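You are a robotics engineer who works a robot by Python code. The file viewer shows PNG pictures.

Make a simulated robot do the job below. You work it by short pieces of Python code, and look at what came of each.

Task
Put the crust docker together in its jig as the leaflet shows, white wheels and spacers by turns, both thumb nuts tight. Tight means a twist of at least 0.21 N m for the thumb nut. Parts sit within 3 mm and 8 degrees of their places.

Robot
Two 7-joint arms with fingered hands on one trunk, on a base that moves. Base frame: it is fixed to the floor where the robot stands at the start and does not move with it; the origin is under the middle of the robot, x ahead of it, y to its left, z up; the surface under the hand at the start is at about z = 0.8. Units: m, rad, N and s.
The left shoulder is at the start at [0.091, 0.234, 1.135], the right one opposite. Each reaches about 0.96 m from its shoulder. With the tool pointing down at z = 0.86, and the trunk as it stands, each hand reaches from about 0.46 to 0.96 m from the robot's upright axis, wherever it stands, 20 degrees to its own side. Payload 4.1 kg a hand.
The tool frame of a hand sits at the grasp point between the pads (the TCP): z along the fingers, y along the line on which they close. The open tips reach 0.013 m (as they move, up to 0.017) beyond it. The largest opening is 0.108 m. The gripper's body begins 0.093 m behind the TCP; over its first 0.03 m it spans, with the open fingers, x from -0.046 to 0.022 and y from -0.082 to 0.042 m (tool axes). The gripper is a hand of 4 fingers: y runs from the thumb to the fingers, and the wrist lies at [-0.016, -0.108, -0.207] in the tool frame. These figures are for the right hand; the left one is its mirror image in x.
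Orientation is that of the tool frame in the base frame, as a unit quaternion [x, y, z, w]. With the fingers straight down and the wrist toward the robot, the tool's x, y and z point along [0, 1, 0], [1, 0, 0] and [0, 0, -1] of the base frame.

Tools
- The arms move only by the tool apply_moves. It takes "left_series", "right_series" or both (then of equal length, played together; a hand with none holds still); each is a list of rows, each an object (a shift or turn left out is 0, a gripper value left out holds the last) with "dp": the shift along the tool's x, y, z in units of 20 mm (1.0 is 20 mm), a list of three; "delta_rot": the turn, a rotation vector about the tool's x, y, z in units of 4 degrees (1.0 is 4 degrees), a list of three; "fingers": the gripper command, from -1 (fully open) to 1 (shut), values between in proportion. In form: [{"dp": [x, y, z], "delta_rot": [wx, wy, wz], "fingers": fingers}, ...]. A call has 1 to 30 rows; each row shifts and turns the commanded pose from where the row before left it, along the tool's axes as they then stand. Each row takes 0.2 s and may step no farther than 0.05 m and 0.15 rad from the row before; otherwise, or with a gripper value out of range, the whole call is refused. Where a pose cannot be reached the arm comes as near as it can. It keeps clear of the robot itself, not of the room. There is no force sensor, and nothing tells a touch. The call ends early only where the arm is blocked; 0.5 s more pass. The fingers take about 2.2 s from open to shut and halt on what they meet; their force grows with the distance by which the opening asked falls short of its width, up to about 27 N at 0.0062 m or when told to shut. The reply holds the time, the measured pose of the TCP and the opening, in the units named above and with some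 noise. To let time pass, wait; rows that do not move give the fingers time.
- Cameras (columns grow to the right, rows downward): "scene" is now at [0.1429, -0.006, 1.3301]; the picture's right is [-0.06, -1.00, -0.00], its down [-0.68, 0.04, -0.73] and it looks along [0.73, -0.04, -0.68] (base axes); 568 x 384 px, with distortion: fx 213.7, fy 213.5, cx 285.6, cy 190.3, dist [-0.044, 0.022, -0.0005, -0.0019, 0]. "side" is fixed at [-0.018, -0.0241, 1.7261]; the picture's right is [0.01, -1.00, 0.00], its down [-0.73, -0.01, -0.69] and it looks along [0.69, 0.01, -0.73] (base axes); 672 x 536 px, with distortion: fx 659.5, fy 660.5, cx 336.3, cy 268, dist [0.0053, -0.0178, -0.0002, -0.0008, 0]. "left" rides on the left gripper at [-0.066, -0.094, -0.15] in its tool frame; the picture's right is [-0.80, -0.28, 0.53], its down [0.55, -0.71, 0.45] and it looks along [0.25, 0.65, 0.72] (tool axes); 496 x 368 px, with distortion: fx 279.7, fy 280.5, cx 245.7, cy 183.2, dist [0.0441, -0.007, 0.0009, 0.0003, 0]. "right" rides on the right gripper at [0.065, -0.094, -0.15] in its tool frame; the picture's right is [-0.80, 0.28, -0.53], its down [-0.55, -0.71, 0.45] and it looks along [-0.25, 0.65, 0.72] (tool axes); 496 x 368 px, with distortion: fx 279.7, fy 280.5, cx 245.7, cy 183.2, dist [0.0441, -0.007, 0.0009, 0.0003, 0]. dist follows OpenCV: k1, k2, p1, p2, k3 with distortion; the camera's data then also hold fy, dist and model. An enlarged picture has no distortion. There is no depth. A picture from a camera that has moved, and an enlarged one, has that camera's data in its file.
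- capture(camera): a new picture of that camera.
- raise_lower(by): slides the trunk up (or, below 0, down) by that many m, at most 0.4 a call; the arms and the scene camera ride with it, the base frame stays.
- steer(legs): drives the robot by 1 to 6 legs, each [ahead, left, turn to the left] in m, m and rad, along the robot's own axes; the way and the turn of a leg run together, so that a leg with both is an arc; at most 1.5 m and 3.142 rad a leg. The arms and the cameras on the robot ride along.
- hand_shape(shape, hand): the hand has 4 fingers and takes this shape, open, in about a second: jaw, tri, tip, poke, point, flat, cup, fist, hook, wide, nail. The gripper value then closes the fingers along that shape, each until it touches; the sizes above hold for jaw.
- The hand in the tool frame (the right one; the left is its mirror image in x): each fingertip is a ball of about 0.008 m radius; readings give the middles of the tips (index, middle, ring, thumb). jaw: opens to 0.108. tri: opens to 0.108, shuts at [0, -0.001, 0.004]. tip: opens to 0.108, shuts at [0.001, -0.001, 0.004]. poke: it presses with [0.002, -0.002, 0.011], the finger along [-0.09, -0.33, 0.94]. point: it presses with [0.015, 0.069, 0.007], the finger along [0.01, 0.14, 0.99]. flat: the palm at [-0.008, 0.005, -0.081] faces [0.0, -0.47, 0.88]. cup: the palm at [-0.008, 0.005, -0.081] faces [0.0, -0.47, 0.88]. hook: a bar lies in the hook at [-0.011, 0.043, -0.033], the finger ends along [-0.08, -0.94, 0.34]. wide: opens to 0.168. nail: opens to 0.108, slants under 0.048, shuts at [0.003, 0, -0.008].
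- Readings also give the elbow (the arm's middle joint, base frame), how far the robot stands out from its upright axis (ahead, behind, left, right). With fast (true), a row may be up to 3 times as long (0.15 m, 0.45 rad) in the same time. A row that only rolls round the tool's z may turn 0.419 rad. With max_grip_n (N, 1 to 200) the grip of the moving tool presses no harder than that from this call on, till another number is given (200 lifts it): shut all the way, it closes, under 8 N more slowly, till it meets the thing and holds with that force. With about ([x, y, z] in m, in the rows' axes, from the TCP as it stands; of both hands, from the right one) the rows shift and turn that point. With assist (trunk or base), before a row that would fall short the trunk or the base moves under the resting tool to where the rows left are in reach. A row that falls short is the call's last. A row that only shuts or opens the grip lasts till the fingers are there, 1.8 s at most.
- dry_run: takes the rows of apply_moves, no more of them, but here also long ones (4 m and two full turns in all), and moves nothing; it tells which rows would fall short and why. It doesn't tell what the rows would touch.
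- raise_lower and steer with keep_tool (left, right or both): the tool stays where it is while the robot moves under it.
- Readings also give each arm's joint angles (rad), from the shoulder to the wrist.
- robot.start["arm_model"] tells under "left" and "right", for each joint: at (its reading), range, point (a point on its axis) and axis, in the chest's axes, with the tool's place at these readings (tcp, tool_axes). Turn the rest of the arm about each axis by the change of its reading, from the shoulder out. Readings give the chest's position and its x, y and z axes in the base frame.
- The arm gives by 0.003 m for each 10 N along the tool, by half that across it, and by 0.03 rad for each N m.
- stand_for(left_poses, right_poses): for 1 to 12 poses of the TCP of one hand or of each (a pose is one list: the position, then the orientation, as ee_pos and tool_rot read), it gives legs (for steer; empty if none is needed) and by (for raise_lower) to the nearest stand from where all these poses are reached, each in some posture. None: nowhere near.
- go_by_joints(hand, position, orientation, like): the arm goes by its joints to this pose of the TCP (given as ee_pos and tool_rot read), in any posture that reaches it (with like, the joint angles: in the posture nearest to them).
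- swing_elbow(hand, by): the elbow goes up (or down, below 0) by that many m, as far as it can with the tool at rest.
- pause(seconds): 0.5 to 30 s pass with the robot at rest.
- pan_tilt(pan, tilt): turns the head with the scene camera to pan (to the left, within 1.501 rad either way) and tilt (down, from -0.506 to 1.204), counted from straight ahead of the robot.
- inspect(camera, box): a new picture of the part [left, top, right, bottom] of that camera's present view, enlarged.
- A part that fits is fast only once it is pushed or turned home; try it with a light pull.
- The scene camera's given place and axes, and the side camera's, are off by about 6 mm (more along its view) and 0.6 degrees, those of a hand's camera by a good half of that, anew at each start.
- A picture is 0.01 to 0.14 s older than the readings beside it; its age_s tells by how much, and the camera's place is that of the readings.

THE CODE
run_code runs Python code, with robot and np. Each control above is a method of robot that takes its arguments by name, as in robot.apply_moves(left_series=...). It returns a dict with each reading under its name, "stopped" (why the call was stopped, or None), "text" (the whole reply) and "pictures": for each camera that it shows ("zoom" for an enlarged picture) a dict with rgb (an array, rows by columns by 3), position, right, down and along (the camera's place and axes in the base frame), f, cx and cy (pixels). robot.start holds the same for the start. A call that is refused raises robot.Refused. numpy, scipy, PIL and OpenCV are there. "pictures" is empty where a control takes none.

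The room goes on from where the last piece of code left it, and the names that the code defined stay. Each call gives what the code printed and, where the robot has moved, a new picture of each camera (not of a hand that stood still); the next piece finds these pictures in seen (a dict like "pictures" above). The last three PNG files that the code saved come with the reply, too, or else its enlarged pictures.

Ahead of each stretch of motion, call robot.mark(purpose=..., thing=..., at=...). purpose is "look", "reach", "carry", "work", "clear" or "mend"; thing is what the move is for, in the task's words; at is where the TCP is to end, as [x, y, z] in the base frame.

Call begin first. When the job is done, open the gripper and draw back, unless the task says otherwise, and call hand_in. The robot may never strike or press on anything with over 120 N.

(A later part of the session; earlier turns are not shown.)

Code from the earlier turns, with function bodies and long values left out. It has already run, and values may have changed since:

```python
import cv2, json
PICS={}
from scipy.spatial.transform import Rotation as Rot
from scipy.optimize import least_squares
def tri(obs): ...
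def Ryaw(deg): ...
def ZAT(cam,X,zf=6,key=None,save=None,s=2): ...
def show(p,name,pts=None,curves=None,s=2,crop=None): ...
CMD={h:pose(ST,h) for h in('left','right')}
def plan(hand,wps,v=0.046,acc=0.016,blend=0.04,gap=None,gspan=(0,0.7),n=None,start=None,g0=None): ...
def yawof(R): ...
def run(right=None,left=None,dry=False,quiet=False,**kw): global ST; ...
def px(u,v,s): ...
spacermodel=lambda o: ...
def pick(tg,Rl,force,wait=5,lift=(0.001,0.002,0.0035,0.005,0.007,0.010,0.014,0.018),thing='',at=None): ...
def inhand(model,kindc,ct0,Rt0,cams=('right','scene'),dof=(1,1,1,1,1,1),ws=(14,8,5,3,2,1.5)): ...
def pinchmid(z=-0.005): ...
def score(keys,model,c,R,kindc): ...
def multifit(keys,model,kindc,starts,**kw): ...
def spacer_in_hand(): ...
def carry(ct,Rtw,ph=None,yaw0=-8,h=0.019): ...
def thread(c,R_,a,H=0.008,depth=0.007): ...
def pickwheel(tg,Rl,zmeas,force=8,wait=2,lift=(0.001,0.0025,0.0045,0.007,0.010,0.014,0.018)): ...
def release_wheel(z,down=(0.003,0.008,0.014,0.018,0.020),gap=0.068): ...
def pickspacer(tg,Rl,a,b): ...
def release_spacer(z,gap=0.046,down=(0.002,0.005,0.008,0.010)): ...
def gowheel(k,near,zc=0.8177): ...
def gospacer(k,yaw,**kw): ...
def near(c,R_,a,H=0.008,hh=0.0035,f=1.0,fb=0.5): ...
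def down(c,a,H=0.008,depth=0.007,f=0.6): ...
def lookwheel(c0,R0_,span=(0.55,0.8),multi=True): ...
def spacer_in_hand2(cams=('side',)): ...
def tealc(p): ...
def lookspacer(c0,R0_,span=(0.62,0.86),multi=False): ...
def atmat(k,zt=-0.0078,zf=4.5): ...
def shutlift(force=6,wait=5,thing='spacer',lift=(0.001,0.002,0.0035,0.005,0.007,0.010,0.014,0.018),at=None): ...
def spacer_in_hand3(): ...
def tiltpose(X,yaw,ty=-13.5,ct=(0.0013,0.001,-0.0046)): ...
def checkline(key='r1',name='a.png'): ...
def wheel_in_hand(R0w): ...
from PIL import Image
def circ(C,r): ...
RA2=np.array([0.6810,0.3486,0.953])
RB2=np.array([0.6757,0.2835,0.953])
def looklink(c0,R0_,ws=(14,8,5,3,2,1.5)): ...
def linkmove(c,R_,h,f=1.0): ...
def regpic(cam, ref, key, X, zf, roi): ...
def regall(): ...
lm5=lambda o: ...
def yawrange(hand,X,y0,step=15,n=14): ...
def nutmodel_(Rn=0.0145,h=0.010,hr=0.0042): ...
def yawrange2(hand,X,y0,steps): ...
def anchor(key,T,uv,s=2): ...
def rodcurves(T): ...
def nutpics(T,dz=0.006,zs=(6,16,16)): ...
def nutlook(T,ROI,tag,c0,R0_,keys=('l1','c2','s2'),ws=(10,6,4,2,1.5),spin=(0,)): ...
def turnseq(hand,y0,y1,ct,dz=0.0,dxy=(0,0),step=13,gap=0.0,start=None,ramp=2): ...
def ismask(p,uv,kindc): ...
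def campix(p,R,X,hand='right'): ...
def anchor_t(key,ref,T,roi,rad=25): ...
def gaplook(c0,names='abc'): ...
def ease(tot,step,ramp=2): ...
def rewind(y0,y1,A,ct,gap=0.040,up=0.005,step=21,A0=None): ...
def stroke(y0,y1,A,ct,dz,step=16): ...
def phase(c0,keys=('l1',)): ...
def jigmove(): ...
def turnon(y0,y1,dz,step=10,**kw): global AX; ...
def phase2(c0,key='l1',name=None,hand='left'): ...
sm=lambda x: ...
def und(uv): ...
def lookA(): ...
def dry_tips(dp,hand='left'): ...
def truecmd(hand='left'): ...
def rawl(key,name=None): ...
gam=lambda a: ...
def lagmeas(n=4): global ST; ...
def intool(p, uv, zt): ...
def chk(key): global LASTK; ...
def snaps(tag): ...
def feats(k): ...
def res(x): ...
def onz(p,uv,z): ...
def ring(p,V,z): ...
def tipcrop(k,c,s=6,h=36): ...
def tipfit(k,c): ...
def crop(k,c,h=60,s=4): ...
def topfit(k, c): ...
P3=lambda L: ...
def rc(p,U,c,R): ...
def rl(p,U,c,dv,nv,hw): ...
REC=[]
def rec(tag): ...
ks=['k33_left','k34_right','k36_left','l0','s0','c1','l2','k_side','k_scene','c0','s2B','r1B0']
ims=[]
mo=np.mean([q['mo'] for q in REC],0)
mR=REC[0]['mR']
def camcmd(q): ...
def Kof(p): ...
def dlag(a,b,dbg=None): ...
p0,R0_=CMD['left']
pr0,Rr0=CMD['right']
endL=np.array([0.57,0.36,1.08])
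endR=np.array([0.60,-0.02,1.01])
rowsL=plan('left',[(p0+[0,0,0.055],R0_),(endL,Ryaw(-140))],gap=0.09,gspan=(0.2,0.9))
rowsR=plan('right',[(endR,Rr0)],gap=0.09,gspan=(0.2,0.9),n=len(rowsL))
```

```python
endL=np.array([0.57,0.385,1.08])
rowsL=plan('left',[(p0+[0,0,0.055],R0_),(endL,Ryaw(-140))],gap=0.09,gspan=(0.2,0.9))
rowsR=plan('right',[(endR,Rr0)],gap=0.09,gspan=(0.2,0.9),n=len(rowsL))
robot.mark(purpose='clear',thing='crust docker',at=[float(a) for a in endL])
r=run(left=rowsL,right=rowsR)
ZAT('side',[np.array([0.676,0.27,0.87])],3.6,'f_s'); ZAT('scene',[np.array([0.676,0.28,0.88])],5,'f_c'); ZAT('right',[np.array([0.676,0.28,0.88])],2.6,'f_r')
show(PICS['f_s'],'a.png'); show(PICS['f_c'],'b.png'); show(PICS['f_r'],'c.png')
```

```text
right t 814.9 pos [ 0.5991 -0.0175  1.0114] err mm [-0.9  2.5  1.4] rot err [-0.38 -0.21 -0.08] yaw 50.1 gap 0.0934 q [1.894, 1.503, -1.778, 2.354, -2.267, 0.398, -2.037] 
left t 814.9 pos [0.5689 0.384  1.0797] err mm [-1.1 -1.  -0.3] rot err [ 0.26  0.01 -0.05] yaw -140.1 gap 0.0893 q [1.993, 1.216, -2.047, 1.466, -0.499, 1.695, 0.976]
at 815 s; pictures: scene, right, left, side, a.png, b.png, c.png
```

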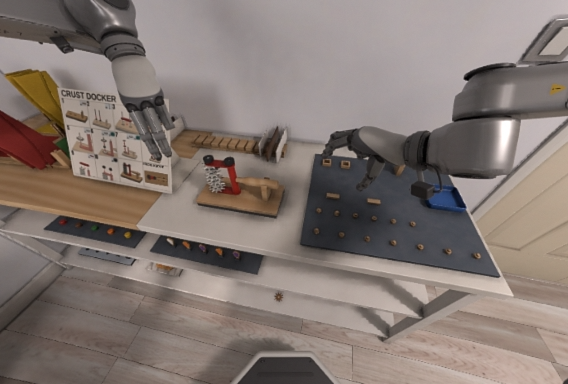

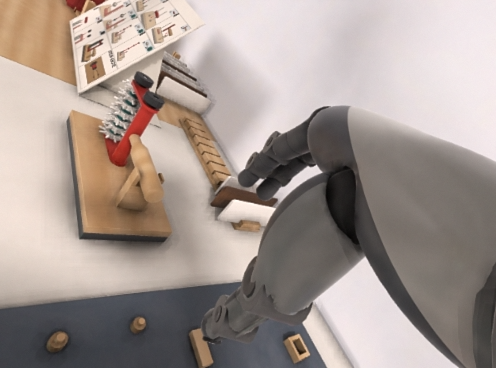

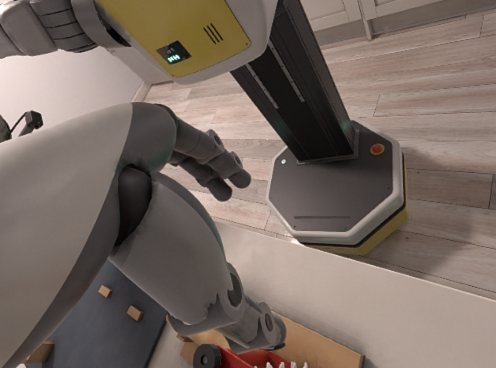

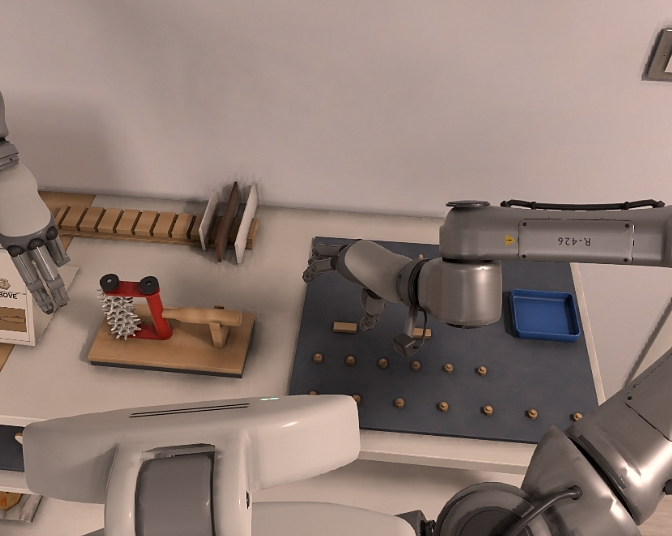

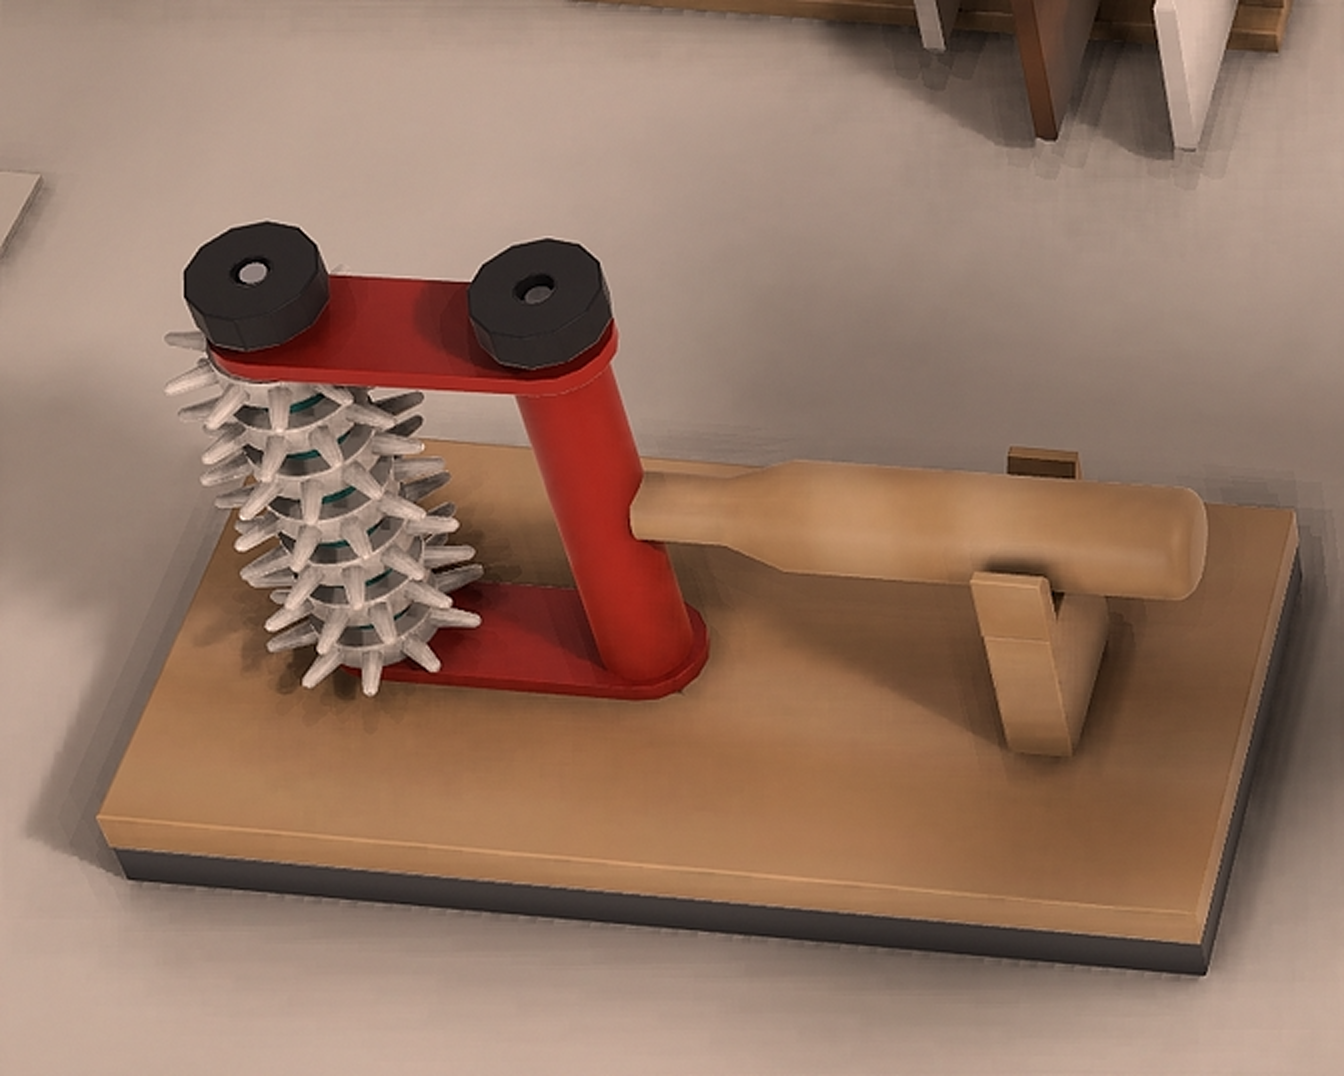

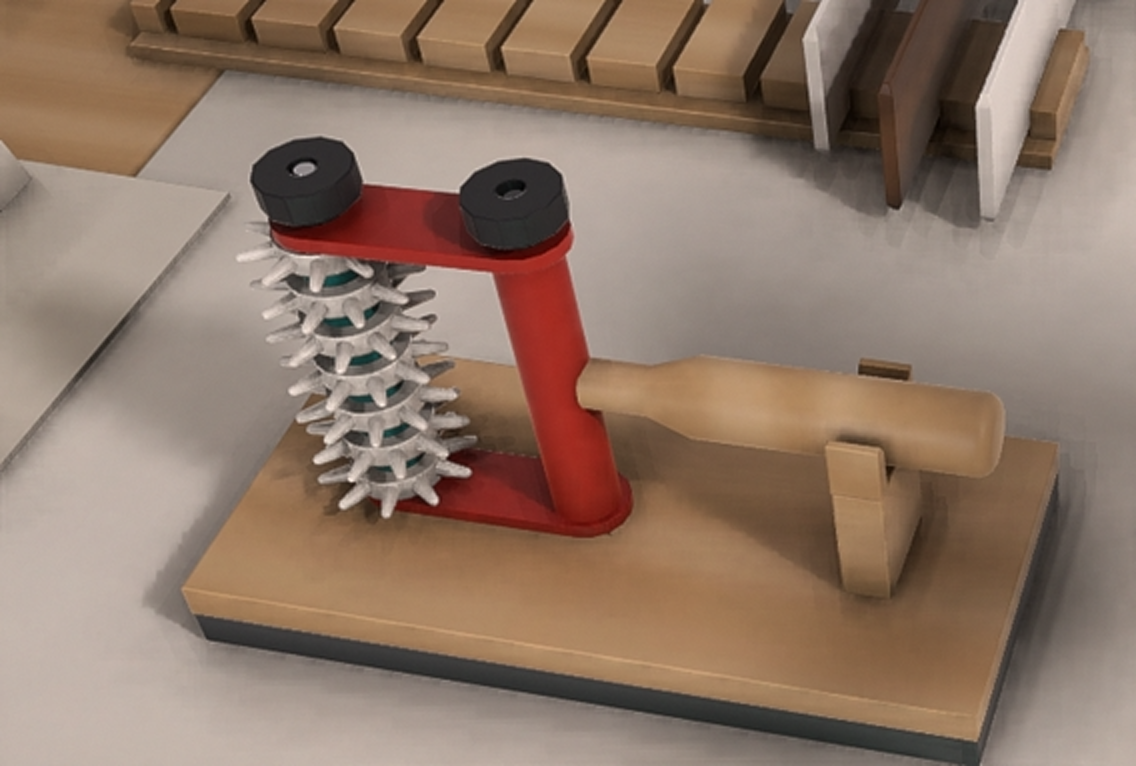

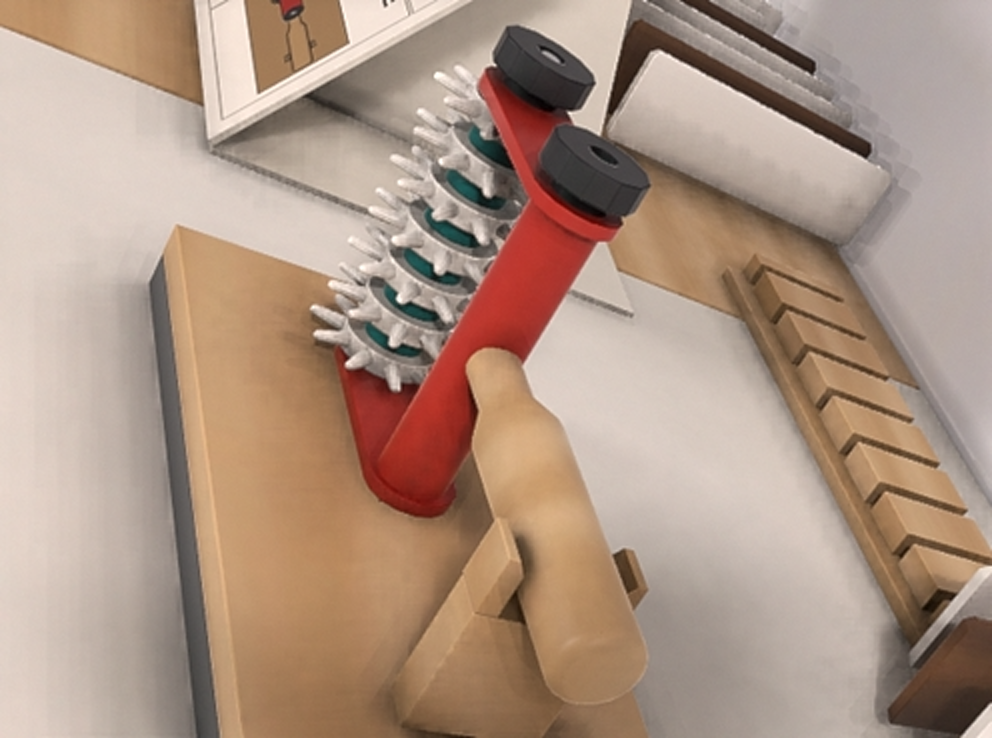

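```python
A=tri([(PICS['f_s'],px(251,270,2)),(PICS['f_c'],px(303,167,2)),(PICS['f_r'],px(551,55,2))]); B=tri([(PICS['f_s'],px(535,288,2)),(PICS['f_c'],px(511,188,2)),(PICS['f_r'],px(604,154,2))])
print('nut A',A,((A-RA2)*1000).round(1),'nut B',B,((B-RB2)*1000).round(1),'height diff mm',round((A[2]-B[2])*1000,1))
# socket centres from the early side picture of the two bare rods
ks=PICS['k_side']; H,W=ks['rgb'].shape[:2]; f=lambda u,v:np.array([(u-1200)*W/400,(v-300)*H/300])
for n,(u,v),T in(('A',(1413,491),A),('B',(1545,501),B)):
    for z in(0.8255,): s=onz(ks,f(u,v),z); print('socket',n,s,'top off mm',((T-s)[:2]*1000).round(1))
jigmove()
show(ks,'a.png',{'A':np.array([A[0],A[1],0.8255]),'B':np.array([B[0],B[1],0.8255])},s=1.5)
```

```text
nut A [0.6801 0.3479 0.9559] [-0.9 -0.7  2.9] nut B [0.6739 0.2833 0.9584] [-1.8 -0.2  5.4] height diff mm -2.5
socket A [0.6808 0.3486 0.8255] top off mm [-0.7 -0.7]
socket B [0.6754 0.2834 0.8255] top off mm [-1.4 -0.1]
jig corners moved (px, about 0.6 mm each) [(0, 0, 1.0), (0, 0, 0.96), (-8, -11, 0.04)]
at 815 s; pictures: a.png
```

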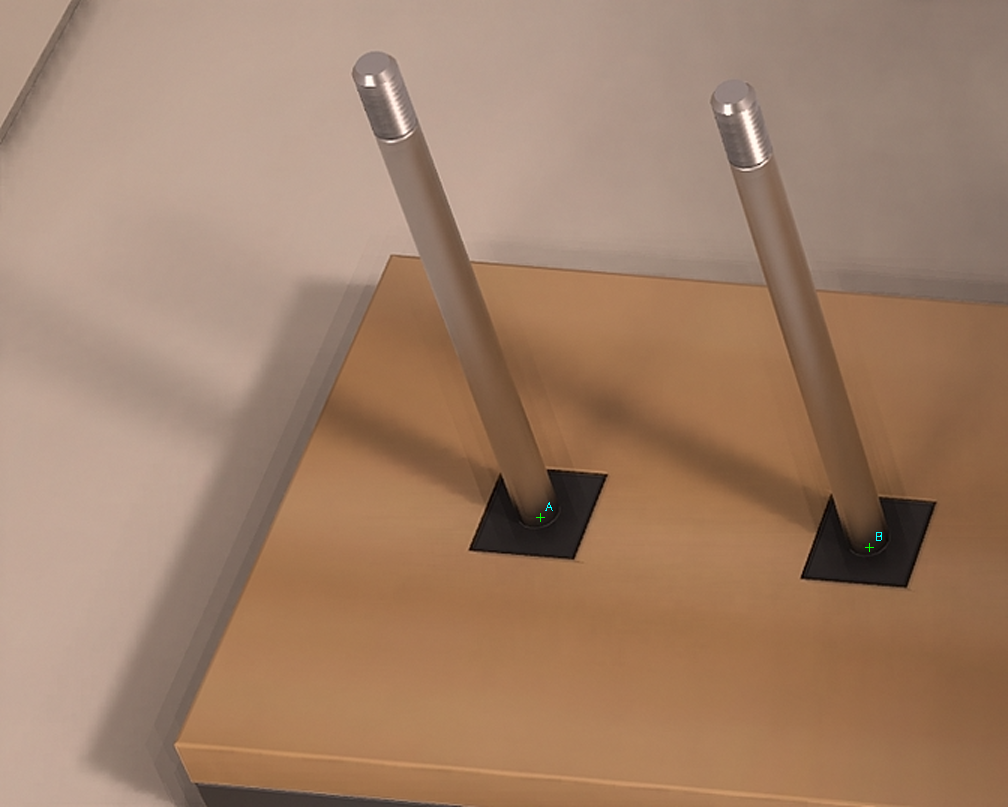

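Request:
hand_in()

```text
Handed in.
```

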